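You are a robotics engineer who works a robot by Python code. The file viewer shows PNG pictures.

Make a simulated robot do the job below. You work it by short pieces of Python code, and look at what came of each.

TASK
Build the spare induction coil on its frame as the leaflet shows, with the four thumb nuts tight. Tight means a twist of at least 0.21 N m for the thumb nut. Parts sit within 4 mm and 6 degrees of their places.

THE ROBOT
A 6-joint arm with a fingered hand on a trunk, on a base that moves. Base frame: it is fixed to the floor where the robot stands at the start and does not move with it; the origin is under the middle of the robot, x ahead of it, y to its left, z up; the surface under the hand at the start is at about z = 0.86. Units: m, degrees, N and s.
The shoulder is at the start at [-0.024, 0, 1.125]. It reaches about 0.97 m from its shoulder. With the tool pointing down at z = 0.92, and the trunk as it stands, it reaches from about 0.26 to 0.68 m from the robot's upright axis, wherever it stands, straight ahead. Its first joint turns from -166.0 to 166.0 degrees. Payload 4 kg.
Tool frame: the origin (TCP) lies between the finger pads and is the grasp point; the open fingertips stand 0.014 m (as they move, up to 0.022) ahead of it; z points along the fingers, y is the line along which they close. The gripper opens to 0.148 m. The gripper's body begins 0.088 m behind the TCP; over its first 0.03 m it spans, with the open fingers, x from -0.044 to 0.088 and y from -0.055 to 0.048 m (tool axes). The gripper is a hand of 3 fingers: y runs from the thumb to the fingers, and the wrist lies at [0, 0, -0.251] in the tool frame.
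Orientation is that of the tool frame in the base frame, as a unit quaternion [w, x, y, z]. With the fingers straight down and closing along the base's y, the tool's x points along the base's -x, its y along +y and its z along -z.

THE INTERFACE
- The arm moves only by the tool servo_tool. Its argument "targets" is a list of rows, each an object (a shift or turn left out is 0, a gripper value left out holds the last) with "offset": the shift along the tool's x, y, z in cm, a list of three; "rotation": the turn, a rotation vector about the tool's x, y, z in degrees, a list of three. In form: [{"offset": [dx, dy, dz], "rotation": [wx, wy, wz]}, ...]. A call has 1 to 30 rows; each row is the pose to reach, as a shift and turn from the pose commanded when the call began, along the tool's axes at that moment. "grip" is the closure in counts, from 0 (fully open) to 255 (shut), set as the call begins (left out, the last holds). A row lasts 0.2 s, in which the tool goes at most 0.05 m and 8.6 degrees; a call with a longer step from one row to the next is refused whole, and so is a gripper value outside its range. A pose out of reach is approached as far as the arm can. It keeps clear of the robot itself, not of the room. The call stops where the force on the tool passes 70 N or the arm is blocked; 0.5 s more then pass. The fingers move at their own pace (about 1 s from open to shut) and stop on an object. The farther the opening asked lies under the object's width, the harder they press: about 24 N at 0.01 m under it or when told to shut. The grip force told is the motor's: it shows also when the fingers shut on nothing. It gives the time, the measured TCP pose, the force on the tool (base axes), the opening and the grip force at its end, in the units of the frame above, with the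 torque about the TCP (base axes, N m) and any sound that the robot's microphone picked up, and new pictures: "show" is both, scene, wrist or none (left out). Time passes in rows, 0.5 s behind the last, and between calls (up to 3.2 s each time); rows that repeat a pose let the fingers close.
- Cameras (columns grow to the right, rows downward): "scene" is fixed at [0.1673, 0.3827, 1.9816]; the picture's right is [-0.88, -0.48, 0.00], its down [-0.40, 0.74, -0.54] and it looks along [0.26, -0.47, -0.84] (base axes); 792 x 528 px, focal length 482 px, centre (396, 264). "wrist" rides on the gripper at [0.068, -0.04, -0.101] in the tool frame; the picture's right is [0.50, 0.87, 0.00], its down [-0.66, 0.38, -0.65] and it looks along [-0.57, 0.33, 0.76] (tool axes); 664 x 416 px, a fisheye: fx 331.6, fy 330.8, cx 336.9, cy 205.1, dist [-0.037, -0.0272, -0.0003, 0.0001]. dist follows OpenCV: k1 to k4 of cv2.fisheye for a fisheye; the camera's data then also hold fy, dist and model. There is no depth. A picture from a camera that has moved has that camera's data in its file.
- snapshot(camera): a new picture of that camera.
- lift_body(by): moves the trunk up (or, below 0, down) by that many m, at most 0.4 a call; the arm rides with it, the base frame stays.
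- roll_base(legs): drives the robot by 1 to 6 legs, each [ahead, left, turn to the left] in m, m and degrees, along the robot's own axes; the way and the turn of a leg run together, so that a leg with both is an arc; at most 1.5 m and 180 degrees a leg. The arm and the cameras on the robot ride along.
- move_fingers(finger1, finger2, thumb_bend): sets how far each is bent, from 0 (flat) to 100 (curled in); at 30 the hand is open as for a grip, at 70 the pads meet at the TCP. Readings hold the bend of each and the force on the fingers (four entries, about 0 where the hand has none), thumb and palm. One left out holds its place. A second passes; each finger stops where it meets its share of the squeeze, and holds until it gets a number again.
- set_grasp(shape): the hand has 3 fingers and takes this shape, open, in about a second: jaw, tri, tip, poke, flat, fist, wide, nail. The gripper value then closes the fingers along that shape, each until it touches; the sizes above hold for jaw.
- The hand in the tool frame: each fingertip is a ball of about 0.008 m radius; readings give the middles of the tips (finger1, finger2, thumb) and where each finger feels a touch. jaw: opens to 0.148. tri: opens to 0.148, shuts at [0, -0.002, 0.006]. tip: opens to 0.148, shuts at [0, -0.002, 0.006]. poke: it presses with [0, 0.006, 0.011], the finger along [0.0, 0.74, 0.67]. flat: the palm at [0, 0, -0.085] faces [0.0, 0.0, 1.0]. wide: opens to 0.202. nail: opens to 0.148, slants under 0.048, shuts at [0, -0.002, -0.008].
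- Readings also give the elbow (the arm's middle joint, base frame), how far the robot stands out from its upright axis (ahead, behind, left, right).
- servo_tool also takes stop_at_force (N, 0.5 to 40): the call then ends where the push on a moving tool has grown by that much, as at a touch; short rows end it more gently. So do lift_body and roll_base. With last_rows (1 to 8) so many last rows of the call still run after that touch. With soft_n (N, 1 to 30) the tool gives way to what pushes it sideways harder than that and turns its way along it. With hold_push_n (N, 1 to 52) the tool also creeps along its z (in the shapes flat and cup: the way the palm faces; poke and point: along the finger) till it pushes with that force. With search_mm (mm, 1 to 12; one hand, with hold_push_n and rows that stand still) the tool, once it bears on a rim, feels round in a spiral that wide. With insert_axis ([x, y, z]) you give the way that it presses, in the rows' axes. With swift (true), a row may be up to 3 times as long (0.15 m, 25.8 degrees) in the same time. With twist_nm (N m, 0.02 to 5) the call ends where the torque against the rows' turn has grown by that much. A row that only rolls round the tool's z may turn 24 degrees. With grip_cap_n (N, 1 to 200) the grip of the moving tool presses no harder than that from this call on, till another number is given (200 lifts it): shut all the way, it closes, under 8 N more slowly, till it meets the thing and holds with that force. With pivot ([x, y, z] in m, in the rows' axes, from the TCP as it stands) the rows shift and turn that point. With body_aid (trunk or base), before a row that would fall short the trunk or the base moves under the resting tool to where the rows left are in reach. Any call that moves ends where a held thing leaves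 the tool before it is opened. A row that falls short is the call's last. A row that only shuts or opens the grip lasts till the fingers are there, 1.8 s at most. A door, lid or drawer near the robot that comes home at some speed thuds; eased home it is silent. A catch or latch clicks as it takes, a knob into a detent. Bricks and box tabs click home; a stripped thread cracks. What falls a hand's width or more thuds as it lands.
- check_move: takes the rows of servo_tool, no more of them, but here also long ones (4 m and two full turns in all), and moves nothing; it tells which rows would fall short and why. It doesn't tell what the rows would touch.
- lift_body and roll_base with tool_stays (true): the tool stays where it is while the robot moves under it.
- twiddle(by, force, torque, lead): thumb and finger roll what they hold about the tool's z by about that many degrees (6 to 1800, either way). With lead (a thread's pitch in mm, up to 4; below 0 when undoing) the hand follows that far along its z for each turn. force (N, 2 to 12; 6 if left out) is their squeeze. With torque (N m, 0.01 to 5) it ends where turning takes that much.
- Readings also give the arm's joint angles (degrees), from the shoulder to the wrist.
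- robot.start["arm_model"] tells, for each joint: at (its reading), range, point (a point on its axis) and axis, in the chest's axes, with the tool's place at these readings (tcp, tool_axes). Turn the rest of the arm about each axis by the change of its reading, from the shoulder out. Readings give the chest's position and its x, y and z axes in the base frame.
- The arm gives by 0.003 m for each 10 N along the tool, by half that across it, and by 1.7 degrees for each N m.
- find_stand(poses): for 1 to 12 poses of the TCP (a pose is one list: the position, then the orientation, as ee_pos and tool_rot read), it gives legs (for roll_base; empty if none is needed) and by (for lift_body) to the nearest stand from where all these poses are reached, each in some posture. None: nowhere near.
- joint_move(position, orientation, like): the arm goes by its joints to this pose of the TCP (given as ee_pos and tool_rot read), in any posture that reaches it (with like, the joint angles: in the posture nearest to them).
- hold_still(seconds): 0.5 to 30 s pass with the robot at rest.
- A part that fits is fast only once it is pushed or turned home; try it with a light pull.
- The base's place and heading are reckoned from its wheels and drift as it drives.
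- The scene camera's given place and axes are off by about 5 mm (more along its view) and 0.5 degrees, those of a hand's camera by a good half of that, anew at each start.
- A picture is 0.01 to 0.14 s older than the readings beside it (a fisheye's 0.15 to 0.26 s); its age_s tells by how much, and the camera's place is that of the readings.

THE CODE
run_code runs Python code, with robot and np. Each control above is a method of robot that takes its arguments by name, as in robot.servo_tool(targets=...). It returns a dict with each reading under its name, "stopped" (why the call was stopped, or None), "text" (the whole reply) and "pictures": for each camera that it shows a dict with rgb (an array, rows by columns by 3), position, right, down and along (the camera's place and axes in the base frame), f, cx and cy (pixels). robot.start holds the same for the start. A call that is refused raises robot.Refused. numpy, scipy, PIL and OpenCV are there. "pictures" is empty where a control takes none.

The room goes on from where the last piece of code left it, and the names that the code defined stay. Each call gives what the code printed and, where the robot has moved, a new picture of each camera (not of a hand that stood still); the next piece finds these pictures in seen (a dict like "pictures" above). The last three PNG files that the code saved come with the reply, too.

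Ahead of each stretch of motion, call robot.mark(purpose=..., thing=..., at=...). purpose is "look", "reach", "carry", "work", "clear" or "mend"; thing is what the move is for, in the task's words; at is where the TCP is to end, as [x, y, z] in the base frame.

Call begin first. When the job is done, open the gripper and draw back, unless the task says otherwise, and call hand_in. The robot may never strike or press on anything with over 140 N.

Request:
begin()

```text
The code runs in /workdir/runs/start0.
time: 0.0
ee_pos: [0.1446, -0.3139, 1.3023]
tool_rot: [0.0, 0.001, 1.0, 0.0]
ft_force: [1.2, -0.3, 0.0]
torque: [0.03, 0.0, -0.02]
width: 0.1483
finger_force: 0.1
shape: jaw
bend: [30.0, 30.0, 30.0]
finger forces: [0.0, 0.1, 0.0, 0.1, 0.0, 0.1]
fingertips: [[0.0715, 0.0416, 0.0058], [-0.0708, 0.0408, 0.0061], [0.0002, -0.0818, 0.0053]]
joint angles: [70.5, -7.0, 0.0, 91.5, 7.2, 92.9, -160.0]
elbow: [0.0249, 0.0053, 1.4979]
trunk travel left (down, up): [-0.275, 0.042]
robot x, y, heading: [0.0011, -0.0035, -0.1]
stands out: [0.26, 0.278, 0.357, 0.405]
chest position: [-0.0531, -0.0002, 1.1297]
chest axes: [[0.9912, 0.0, -0.1322], [0.0, 1.0, 0.0], [0.1322, 0.0, 0.9912]]
at 0 s; pictures: scene, wrist
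```

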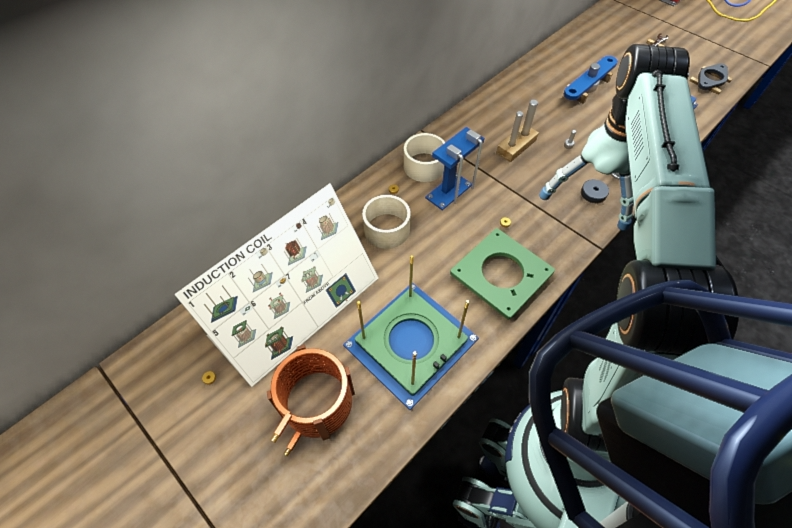

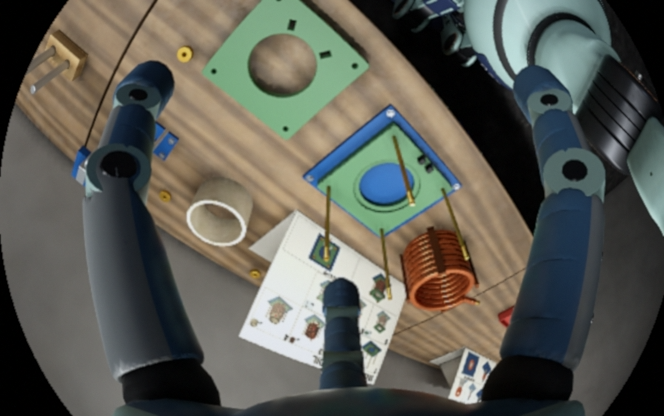

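```python
import numpy as np, cv2, json
from PIL import Image
s=robot.start
print([k for k in s.keys()])
for c,p in s['pictures'].items():
    print(c,{k:(v if k!='rgb' else v.shape) for k,v in p.items()})
print(s['arm_model'])
def crop(p,box,sc,name):
    im=Image.fromarray(p['rgb']).crop(box)
    im=im.resize((int(im.width*sc),int(im.height*sc)),Image.BICUBIC); im.save(name)
sp=s['pictures']['scene']; wp=s['pictures']['wrist']
crop(sp,(165,170,395,400),5,'a.png')
crop(sp,(330,110,630,420),4,'b.png')
crop(wp,(220,190,420,400),5,'c.png')
```

```text
['stopped', 'text', 'time', 'ee_pos', 'tool_rot', 'ft_force', 'torque', 'width', 'finger_force', 'shape', 'bend', 'finger forces', 'fingertips', 'joint angles', 'elbow', 'trunk travel left (down, up)', 'robot x, y, heading', 'stands out', 'chest position', 'chest axes', 'pictures', 'arm_model']
scene {'position': array([0.1673, 0.3827, 1.9816]), 'right': array([-0.8771, -0.4803,  0.    ]), 'down': array([-0.4043,  0.7384, -0.5397]), 'along': array([ 0.2592, -0.4734, -0.8419]), 'f': 482.4, 'cx': 396.0, 'cy': 264.0, 'age_s': 0.051, 'rgb': (528, 792, 3)}
wrist {'position': array([ 0.0782, -0.352 ,  1.4045]), 'right': array([-5.00e-01,  8.66e-01,  7.00e-04]), 'down': array([0.6552, 0.3777, 0.6542]), 'along': array([ 0.5663,  0.3276, -0.7563]), 'f': 331.6, 'cx': 336.9, 'cy': 205.1, 'fy': 330.8, 'dist': array([-0.037 , -0.0272, -0.0003,  0.0001]), 'model': 'fisheye', 'age_s': 0.22, 'rgb': (416, 664, 3)}
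{'at': [70.49, -6.96, 0.0, 91.49, 7.18, 92.89, -159.97], 'range': [[-164.0, 164.0], [-84.0, 118.0], [0.0, 0.0], [2.0, 147.0], [-164.0, 164.0], [-115.0, 115.0], [-172.0, 172.0]], 'point': [[0.03, 0.0, -0.1675], [0.03, 0.0, 0.0], [0.0255, 0.0128, 0.1115], [0.0275, 0.0072, 0.3762], [0.063, -0.0932, 0.4246], [0.1411, -0.3137, 0.447], [0.1504, -0.3137, 0.3777]], 'axis': [[0.0, 0.0, -1.0], [0.9426, 0.3339, 0.0], [0.0, 0.0, 0.0], [0.9426, 0.3339, 0.0], [0.3324, -0.9383, 0.0953], [0.9312, 0.3425, 0.1244], [0.1325, 0.0, -0.9912]], 'slides': [False, False, False, False, False, False, False], 'tcp': [0.1743, -0.3137, 0.1986], 'tool_axes': [[-0.9912, -0.0001, -0.1325], [-0.0001, 1.0, -0.0001], [0.1325, 0.0, -0.9912]]}
at 0 s; pictures: a.png, b.png, c.png
```

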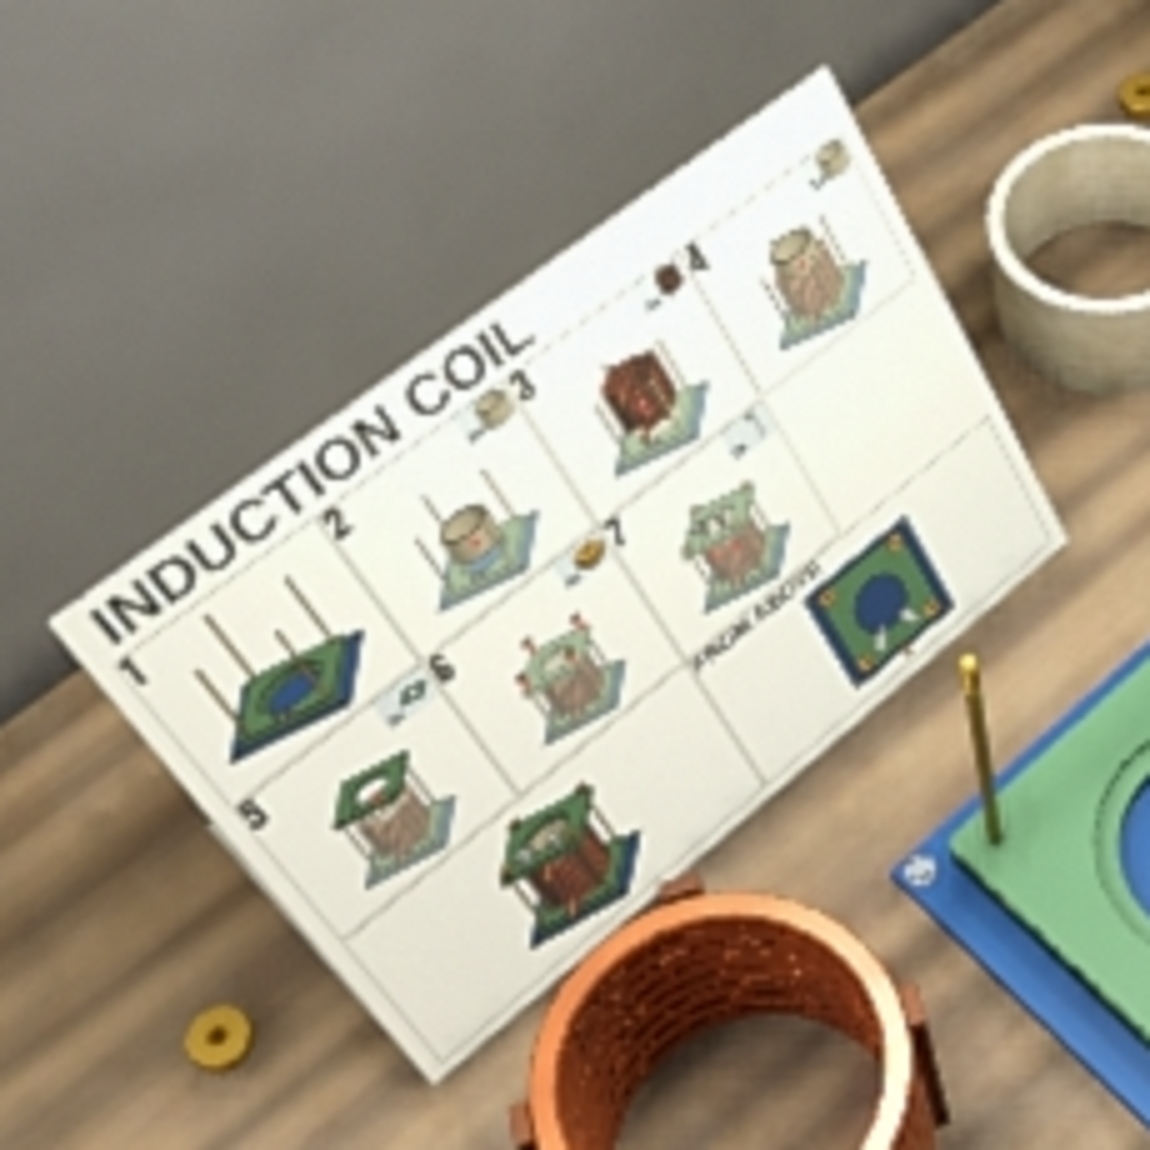

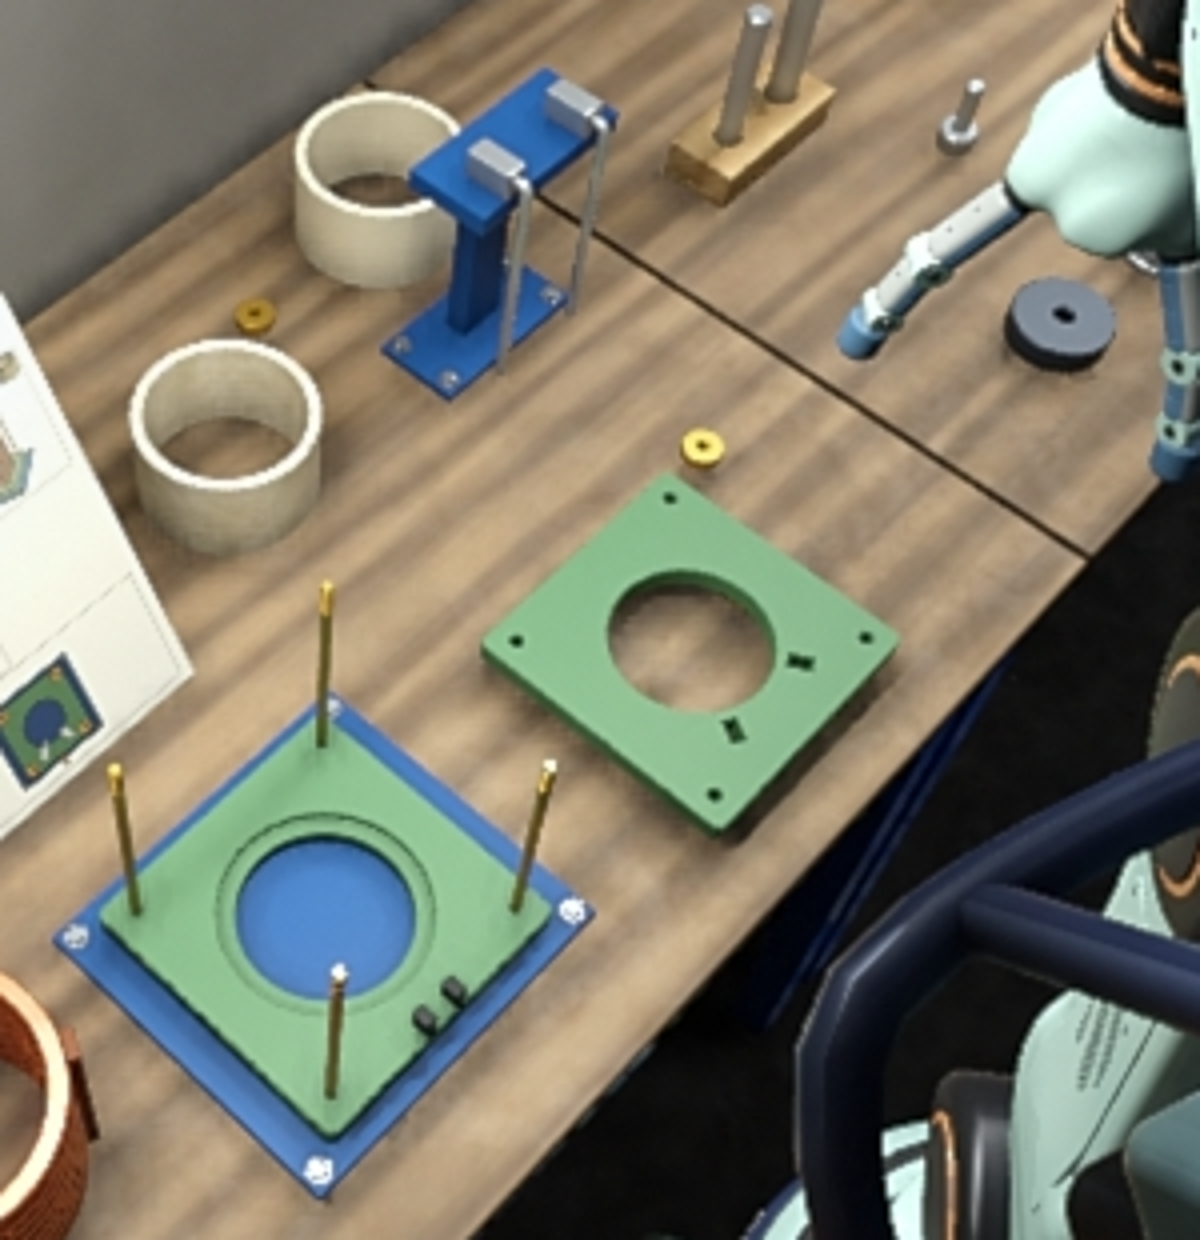

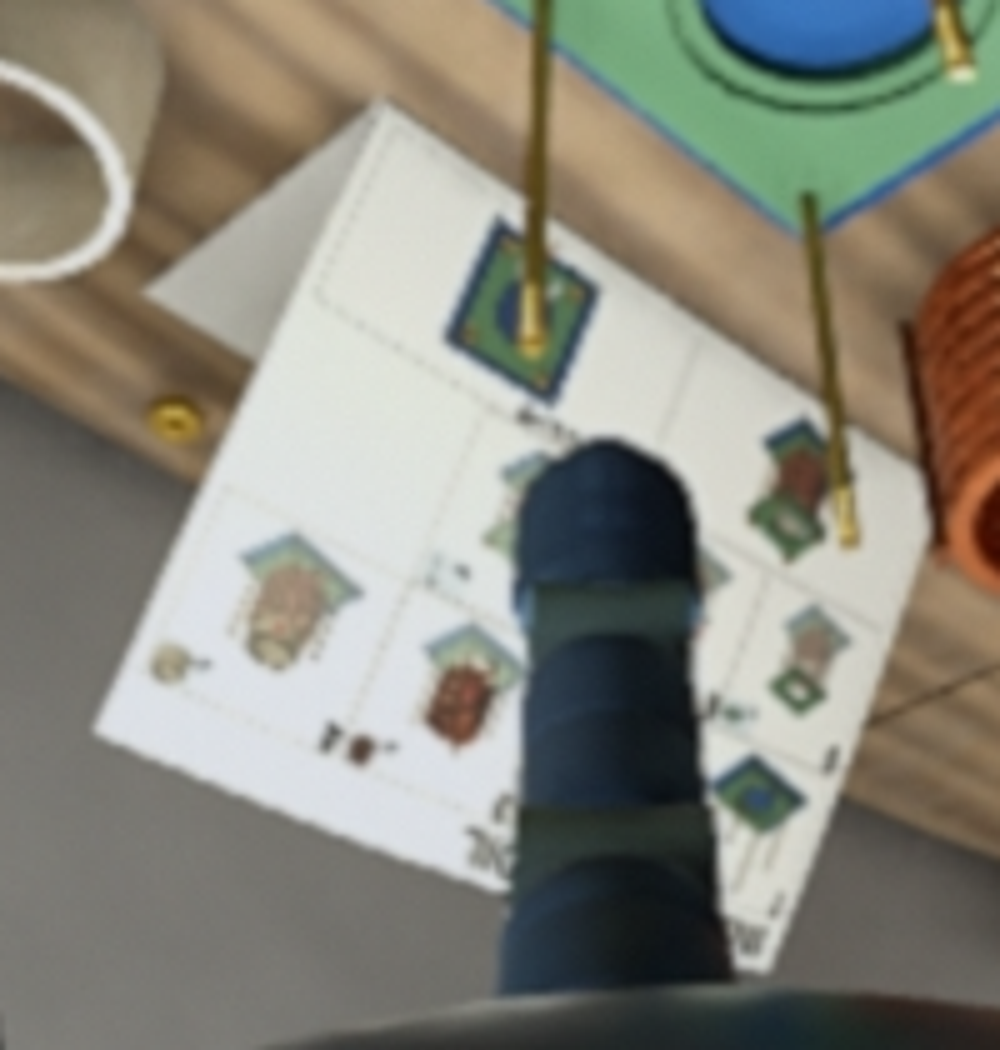

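```python
from scipy.spatial.transform import Rotation as Rot
def ray(p,u,v):
    if p.get('model')=='fisheye':
        x=(u-p['cx'])/p['f']; y=(v-p['cy'])/p['fy']; td=np.hypot(x,y); th=td; k=p['dist']
        for _ in range(30):
            th=th-(th*(1+k[0]*th**2+k[1]*th**4+k[2]*th**6+k[3]*th**8)-td)/(1+3*k[0]*th**2+5*k[1]*th**4+7*k[2]*th**6+9*k[3]*th**8)
        sc=np.sin(th)/max(td,1e-9); d=x*sc*p['right']+y*sc*p['down']+np.cos(th)*p['along']
    else:
        d=(u-p['cx'])/p['f']*p['right']+(v-p['cy'])/p['f']*p['down']+p['along']
    return d/np.linalg.norm(d)
def hit(p,u,v,z):
    d=ray(p,u,v); return p['position']+d*(z-p['position'][2])/d[2]
def proj(p,P):
    P=np.asarray(P,float)-p['position']; x=P@p['right']; y=P@p['down']; z=P@p['along']
    if p.get('model')=='fisheye':
        r=np.hypot(x,y); th=np.arctan2(r,z); k=p['dist']
        td=th*(1+k[0]*th**2+k[1]*th**4+k[2]*th**6+k[3]*th**8); s_=td/np.maximum(r,1e-9)
        u=p['cx']+p['f']*x*s_; v=p['cy']+p['fy']*y*s_
        bad=th>1.3
        return np.stack([np.where(bad,-1e4,u),np.where(bad,-1e4,v)],-1)
    return np.stack([p['cx']+p['f']*x/z,p['cy']+p['f']*y/z],-1)
def tri(obs):
    A=np.zeros((3,3));b=np.zeros(3)
    for p,u,v in obs:
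        d=ray(p,u,v);M=np.eye(3)-np.outer(d,d);A+=M;b+=M@p['position']
    P=np.linalg.solve(A,b)
    return P,[np.round(proj(p,P)-[u,v],1) for p,u,v in obs]
def avg(cam,n=8):
    ps=[robot.snapshot(camera=cam)['pictures'][cam] for _ in range(n)]
    p=dict(ps[-1]); p['rgb']=np.clip(np.mean([q['rgb'].astype(float) for q in ps],0)+.5,0,255).astype(np.uint8); return p
def ortho(p,z,x0,x1,y0,y1,res,name=None,grid=0.05):
    # image: up = +x, left = +y
    xs=np.arange(x1,x0,-res); ys=np.arange(y1,y0,-res)
    X,Y=np.meshgrid(xs,ys,indexing='ij'); uv=proj(p,np.stack([X,Y,np.full_like(X,z)],-1)).astype(np.float32)
    im=cv2.remap(p['rgb'],uv[...,0],uv[...,1],cv2.INTER_CUBIC)
    if grid:
        ov=im.copy()
        for gx in np.arange(np.ceil(x0/grid)*grid,x1,grid):
            r=int(round((x1-gx)/res)); cv2.line(ov,(0,r),(im.shape[1],r),(0,255,255),1); cv2.putText(im,'%.2f'%gx,(2,r-2),0,0.45,(255,0,0),1);cv2.putText(ov,'%.2f'%gx,(2,r-2),0,0.45,(255,0,0),1)
        for gy in np.arange(np.ceil(y0/grid)*grid,y1,grid):
            c=int(round((y1-gy)/res)); cv2.line(ov,(c,0),(c,im.shape[0]),(0,255,255),1); cv2.putText(im,'%.2f'%gy,(c+2,12),0,0.45,(255,0,0),1);cv2.putText(ov,'%.2f'%gy,(c+2,12),0,0.45,(255,0,0),1)
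        im=cv2.addWeighted(im,0.7,ov,0.3,0)
    if name: Image.fromarray(im).save(name)
    return im
S0=avg('scene',12); W0=avg('wrist',12)
ortho(S0,0.86,-0.5,0.9,-0.9,0.6,0.0012,'a.png',0.1)
ortho(W0,0.86,-0.5,0.9,-0.9,0.6,0.0012,'b.png',0.1)
# leaflet rectification
src=np.float32([[175,294.3],[330.5,183],[378.3,278],[251.5,386.3]])-0.4
Hm=cv2.getPerspectiveTransform(src,np.float32([[0,0],[1400,0],[1400,1000],[0,1000]]))
Image.fromarray(cv2.warpPerspective(S0['rgb'],Hm,(1400,1000),flags=cv2.INTER_LANCZOS4)).save('c.png')
```

```text
at 0 s; pictures: a.png, b.png, c.png
```

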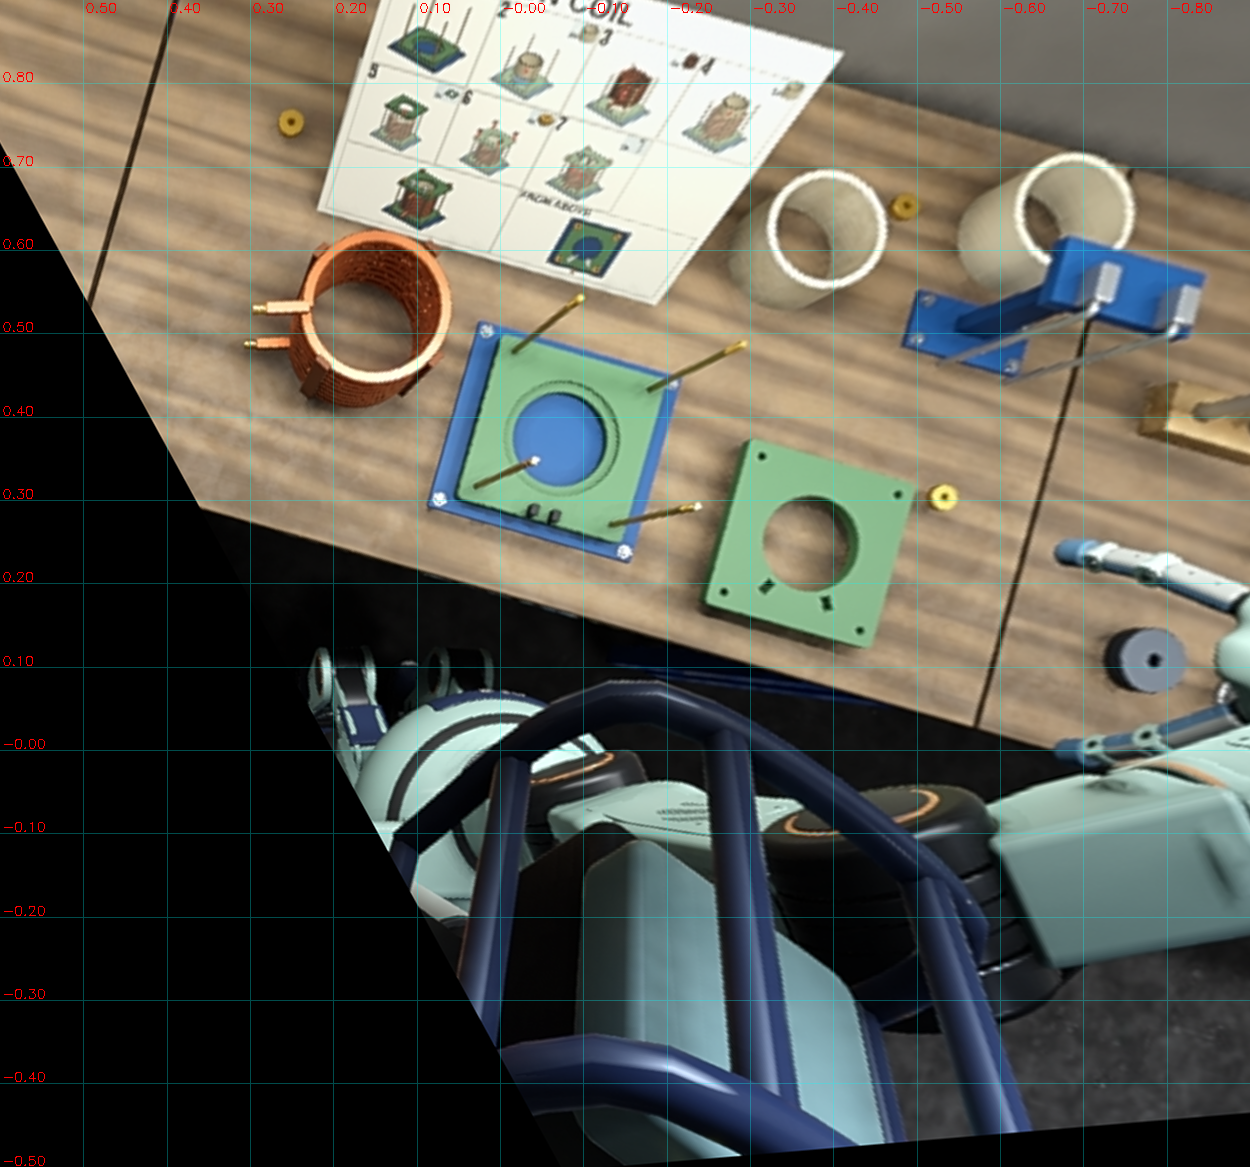

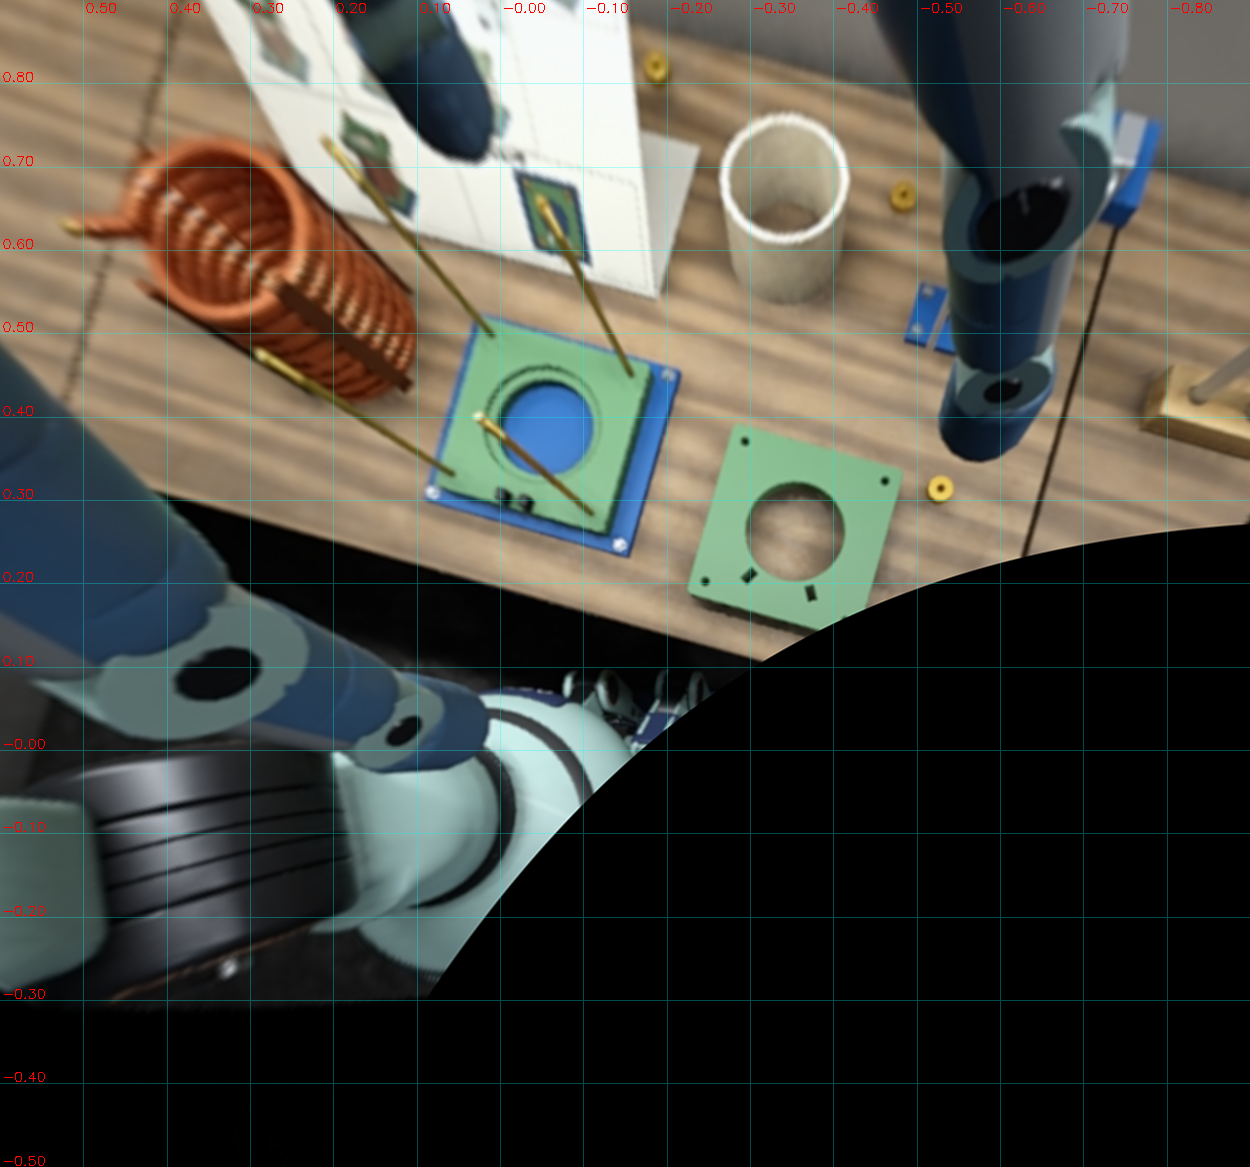

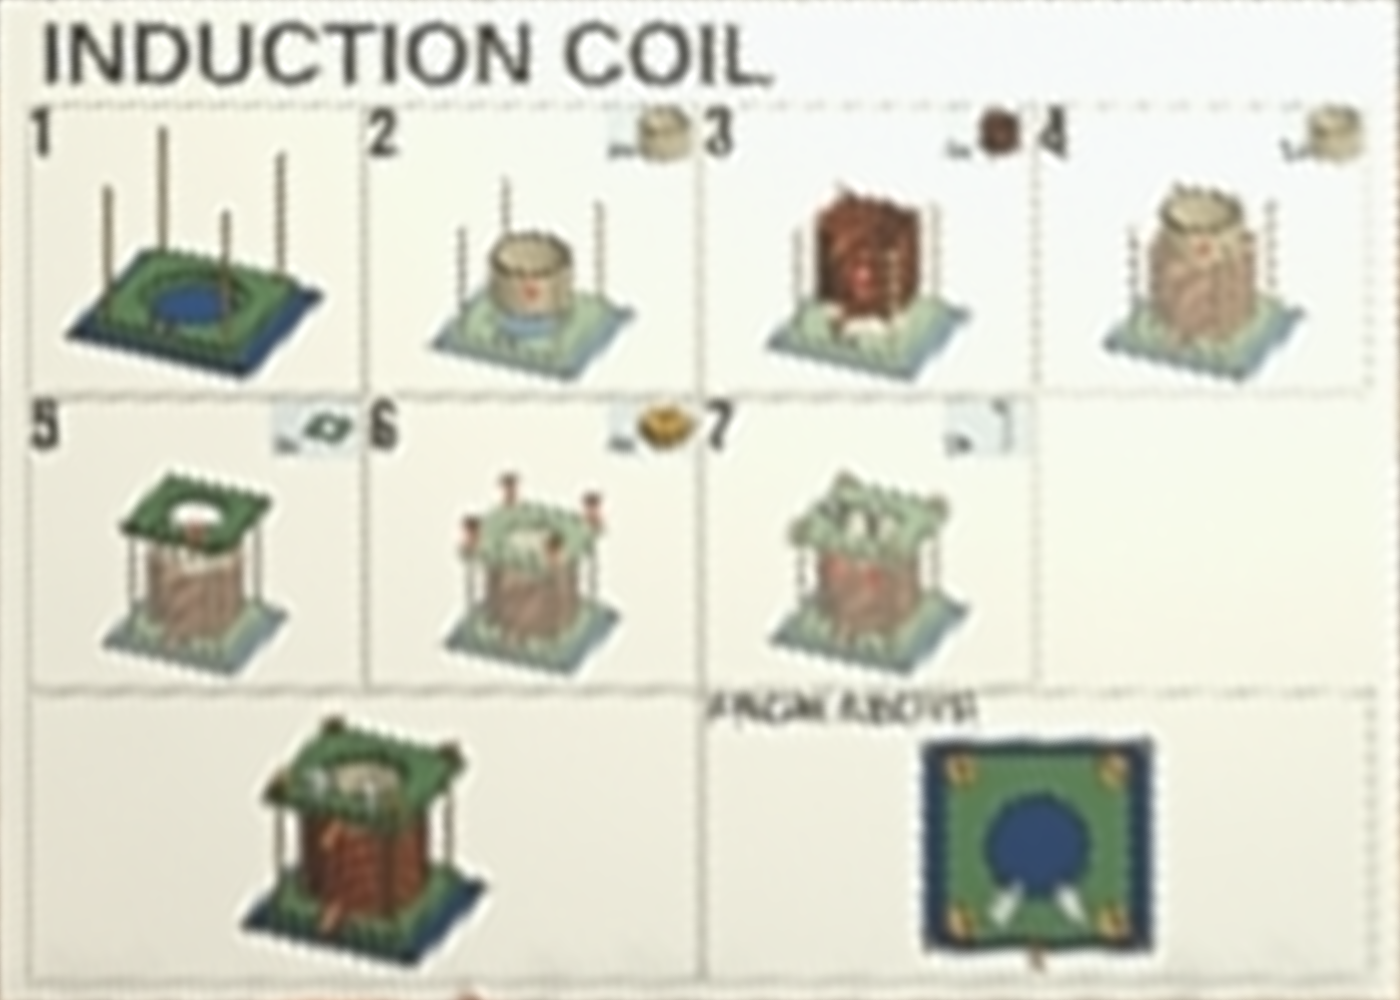

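```python
def cropg(p,box,sc,name,step=10,pts=None,lines=None):
    x0,y0,x1,y1=box
    M=np.float32([[sc,0,-x0*sc],[0,sc,-y0*sc]])
    im=cv2.warpAffine(p['rgb'],M,(int((x1-x0)*sc),int((y1-y0)*sc)),flags=cv2.INTER_CUBIC)
    if step:
        for u in range(int(np.ceil(x0/step)*step),int(x1),step):
            c=int((u-x0)*sc); cv2.line(im,(c,0),(c,8),(255,0,0),1); cv2.putText(im,str(u),(c+1,20),0,0.38,(255,0,0),1)
        for v in range(int(np.ceil(y0/step)*step),int(y1),step):
            r=int((v-y0)*sc); cv2.line(im,(0,r),(8,r),(255,0,0),1); cv2.putText(im,str(v),(10,r+4),0,0.38,(255,0,0),1)
    if pts is not None:
        for q in proj(p,np.array(pts)):
            if q[0]>-1e3: cv2.circle(im,(int(round((q[0]-x0)*sc)),int(round((q[1]-y0)*sc))),2,(255,0,255),-1)
    if lines is not None:
        for L in lines:
            q=proj(p,np.array(L)); q=(q-[x0,y0])*sc
            if np.abs(q).max()<2e4: cv2.polylines(im,[np.int32(np.round(q*8))],False,(255,0,255),1,cv2.LINE_AA,3)
    if name: Image.fromarray(im).save(name)
    return im
cropg(S0,(255,240,495,470),5,'a.png')
cropg(W0,(290,90,500,320),5,'b.png')
cropg(S0,(350,115,500,260),8,'c.png')
```

```text
at 0 s; pictures: a.png, b.png, c.png
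```

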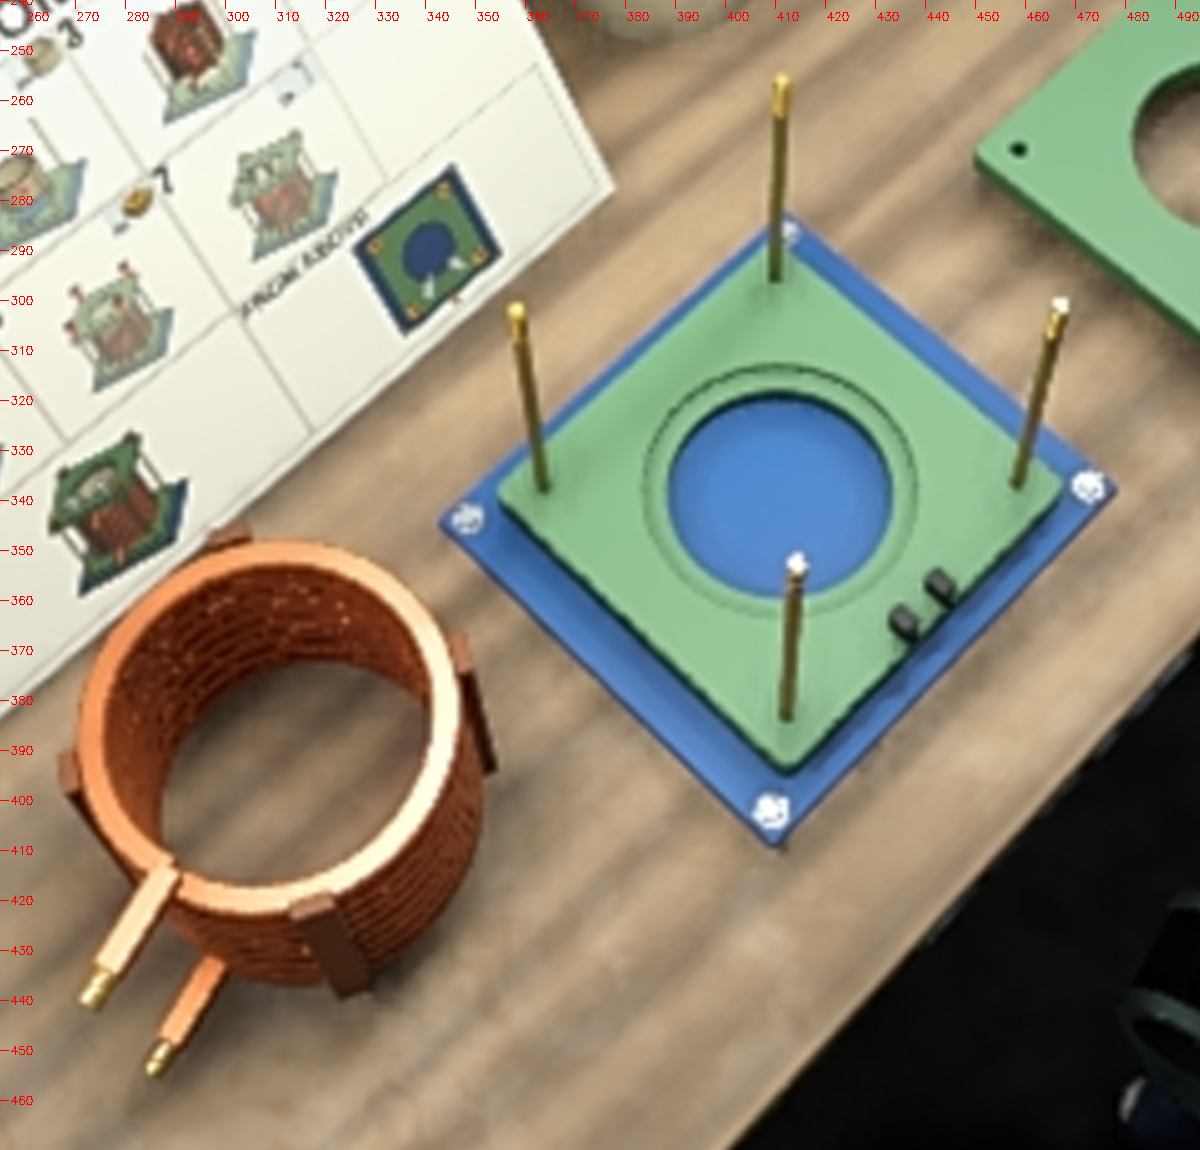

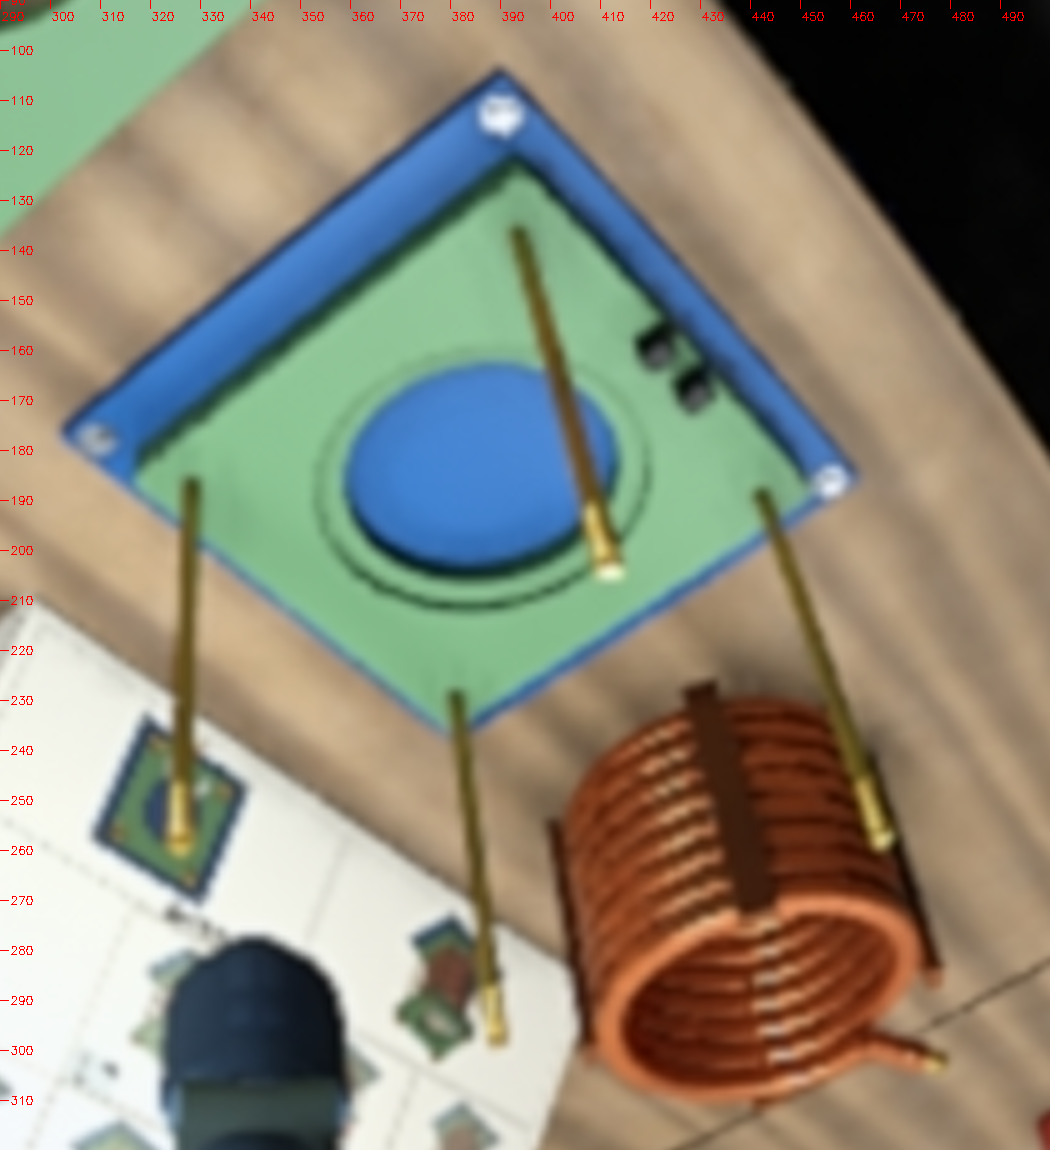

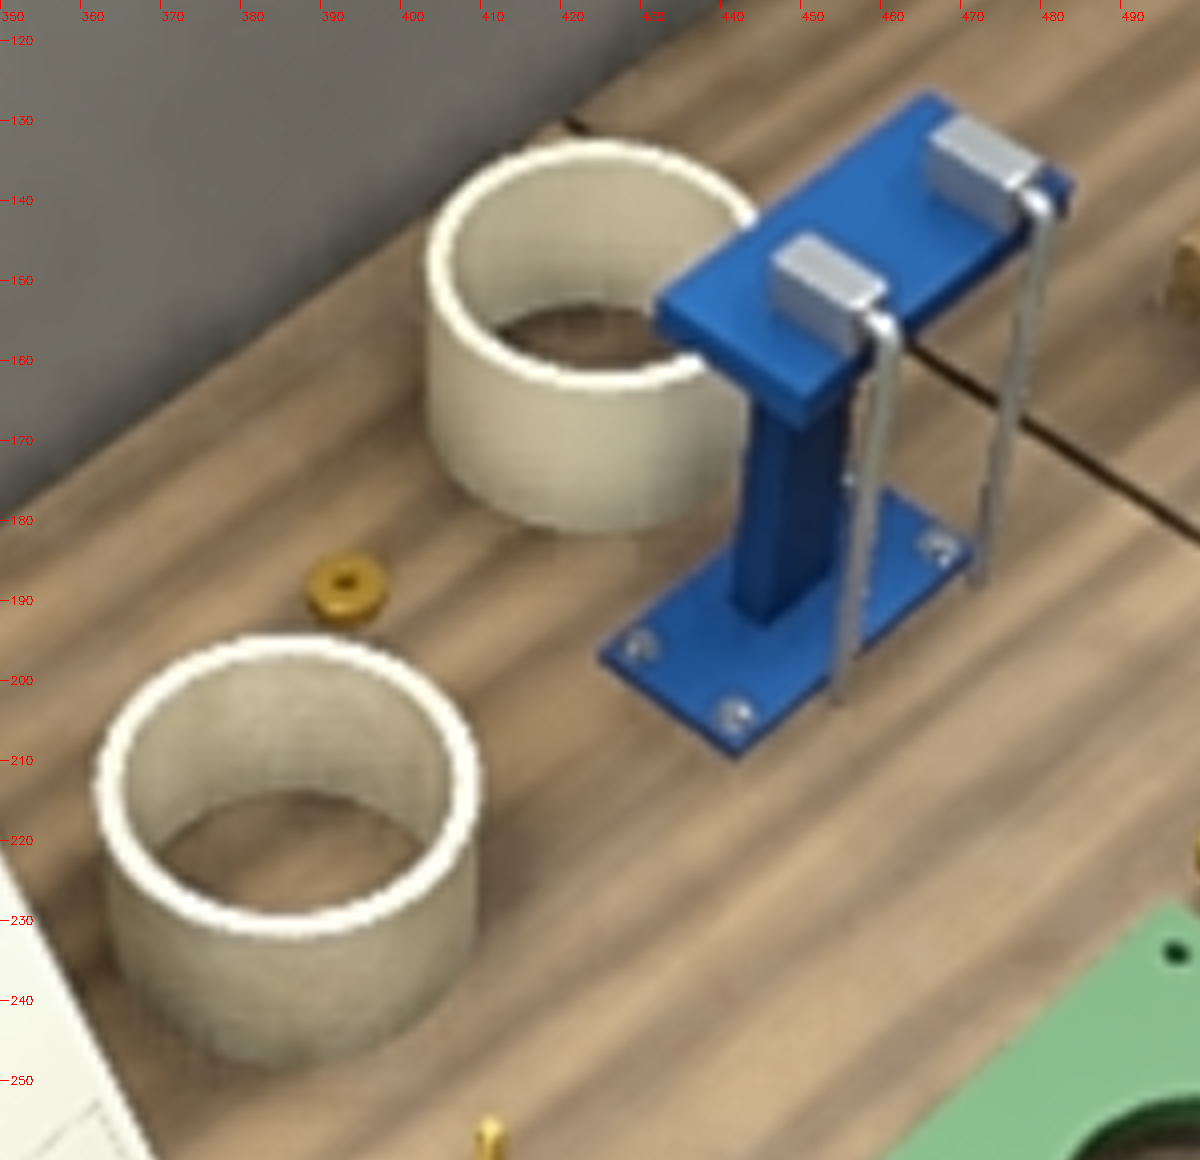

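```python
def sa(x,y): return (255+x/5,240+y/5)
def wb(x,y): return (290+x/5,90+y/5)
pairs={
'rodFR_top':(sa(1060,303),wb(609,571)),'rodFR_bot':(sa(1018,487),wb(518,231)),
'rodFL_top':(sa(797,561),wb(883,843)),'rodFL_bot':(sa(786,718),wb(761,492)),
'rodBR_top':(sa(782,79),wb(180,848)),'rodBR_bot':(sa(775,280),wb(191,483)),
'rodBL_top':(sa(516,308),wb(497,1040)),'rodBL_bot':(sa(543,490),wb(456,693)),
'screwFR':(sa(1088,486),wb(501,114)),'screwFL':(sa(770,811),wb(830,481)),'screwBR':(sa(787,232),wb(96,438)),
'blueFR':(sa(1116,489),wb(499,69)),'blueFL':(sa(773,846),wb(858,479)),
'pegR':(sa(938,581),wb(658,355)),'pegL':(sa(903,617),wb(695,398)),
'lead_top':(sa(88,1002),wb(943,1064)),
'plateBL':((458.6,269.8),(285.5,129)),'plateBR':((497,234.2),(213.5,71.5)),'plateFL':((508.3,308.4),(354.5,65.5)),
'nutA':((505.5,221.5),(184.5,54)),'nutB':((393.2,187.8),(165.7,196.5)),
}
for k,(a,b) in pairs.items():
    P,e=tri([(S0,*a),(W0,*b)]); print(k,np.round(P,4),e)
cropg(W0,(130,0,380,280),4.5,'a.png')
cropg(S0,(440,205,570,330),9,'b.png')
```

```text
rodFR_top [ 0.2722 -0.1212  1.0725] [array([-0.8, -1. ]), array([ 1.5, -1.3])]
rodFR_bot [ 0.2701 -0.1206  0.8862] [array([-1. , -1.1]), array([ 1.5, -1.3])]
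rodFL_top [0.3166 0.0372 1.0741] [array([-1. , -1.2]), array([ 1.4, -1.2])]
rodFL_bot [0.3155 0.0377 0.8864] [array([-0.9, -1. ]), array([ 1.1, -0.9])]
rodBR_top [ 0.4293 -0.1663  1.073 ] [array([-0.4, -1. ]), array([ 1.3, -1. ])]
rodBR_bot [ 0.4284 -0.166   0.8873] [array([-0.7, -1.2]), array([ 1.4, -1.1])]
rodBL_top [ 0.4748 -0.0086  1.0704] [array([-0.4, -0.9]), array([ 0.9, -0.7])]
rodBL_bot [ 0.4735 -0.0073  0.8864] [array([-0.6, -1.1]), array([ 1.1, -0.9])]
screwFR [ 0.2408 -0.1458  0.8683] [array([-0.9, -0.9]), array([ 1.3, -1.1])]
screwFL [0.3035 0.0748 0.868 ] [array([-0.7, -0.8]), array([ 0.9, -0.8])]
screwBR [ 0.4402 -0.2036  0.8692] [array([-0.5, -1. ]), array([ 1.2, -1. ])]
blueFR [ 0.2283 -0.1541  0.8618] [array([-0.9, -0.9]), array([ 1.3, -1.1])]
blueFL [0.2959 0.0875 0.8656] [array([-1. , -1.1]), array([ 1.2, -1. ])]
pegR [ 0.2808 -0.0514  0.9004] [array([-0.7, -0.8]), array([ 1. , -0.9])]
pegL [ 0.2877 -0.0271  0.9014] [array([-0.8, -0.9]), array([ 1.1, -1. ])]
lead_top [0.4885 0.3053 0.9943] [array([-0.6, -1. ]), array([ 0.7, -0.6])]
plateBL [ 0.3502 -0.2949  0.8937] [array([-0.6, -1. ]), array([ 1.4, -1.1])]
plateBR [ 0.305  -0.4519  0.8957] [array([-0.5, -1. ]), array([ 1.5, -1.2])]
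plateFL [ 0.1922 -0.251   0.8913] [array([-1. , -0.9]), array([ 1.5, -1.4])]
nutA [ 0.3027 -0.5192  0.8784] [array([-0.5, -1. ]), array([ 1.5, -1.1])]
nutB [ 0.6472 -0.476   0.8757] [array([-0. , -0.1]), array([ 0.1, -0.1])]
at 0 s; pictures: a.png, b.png
```

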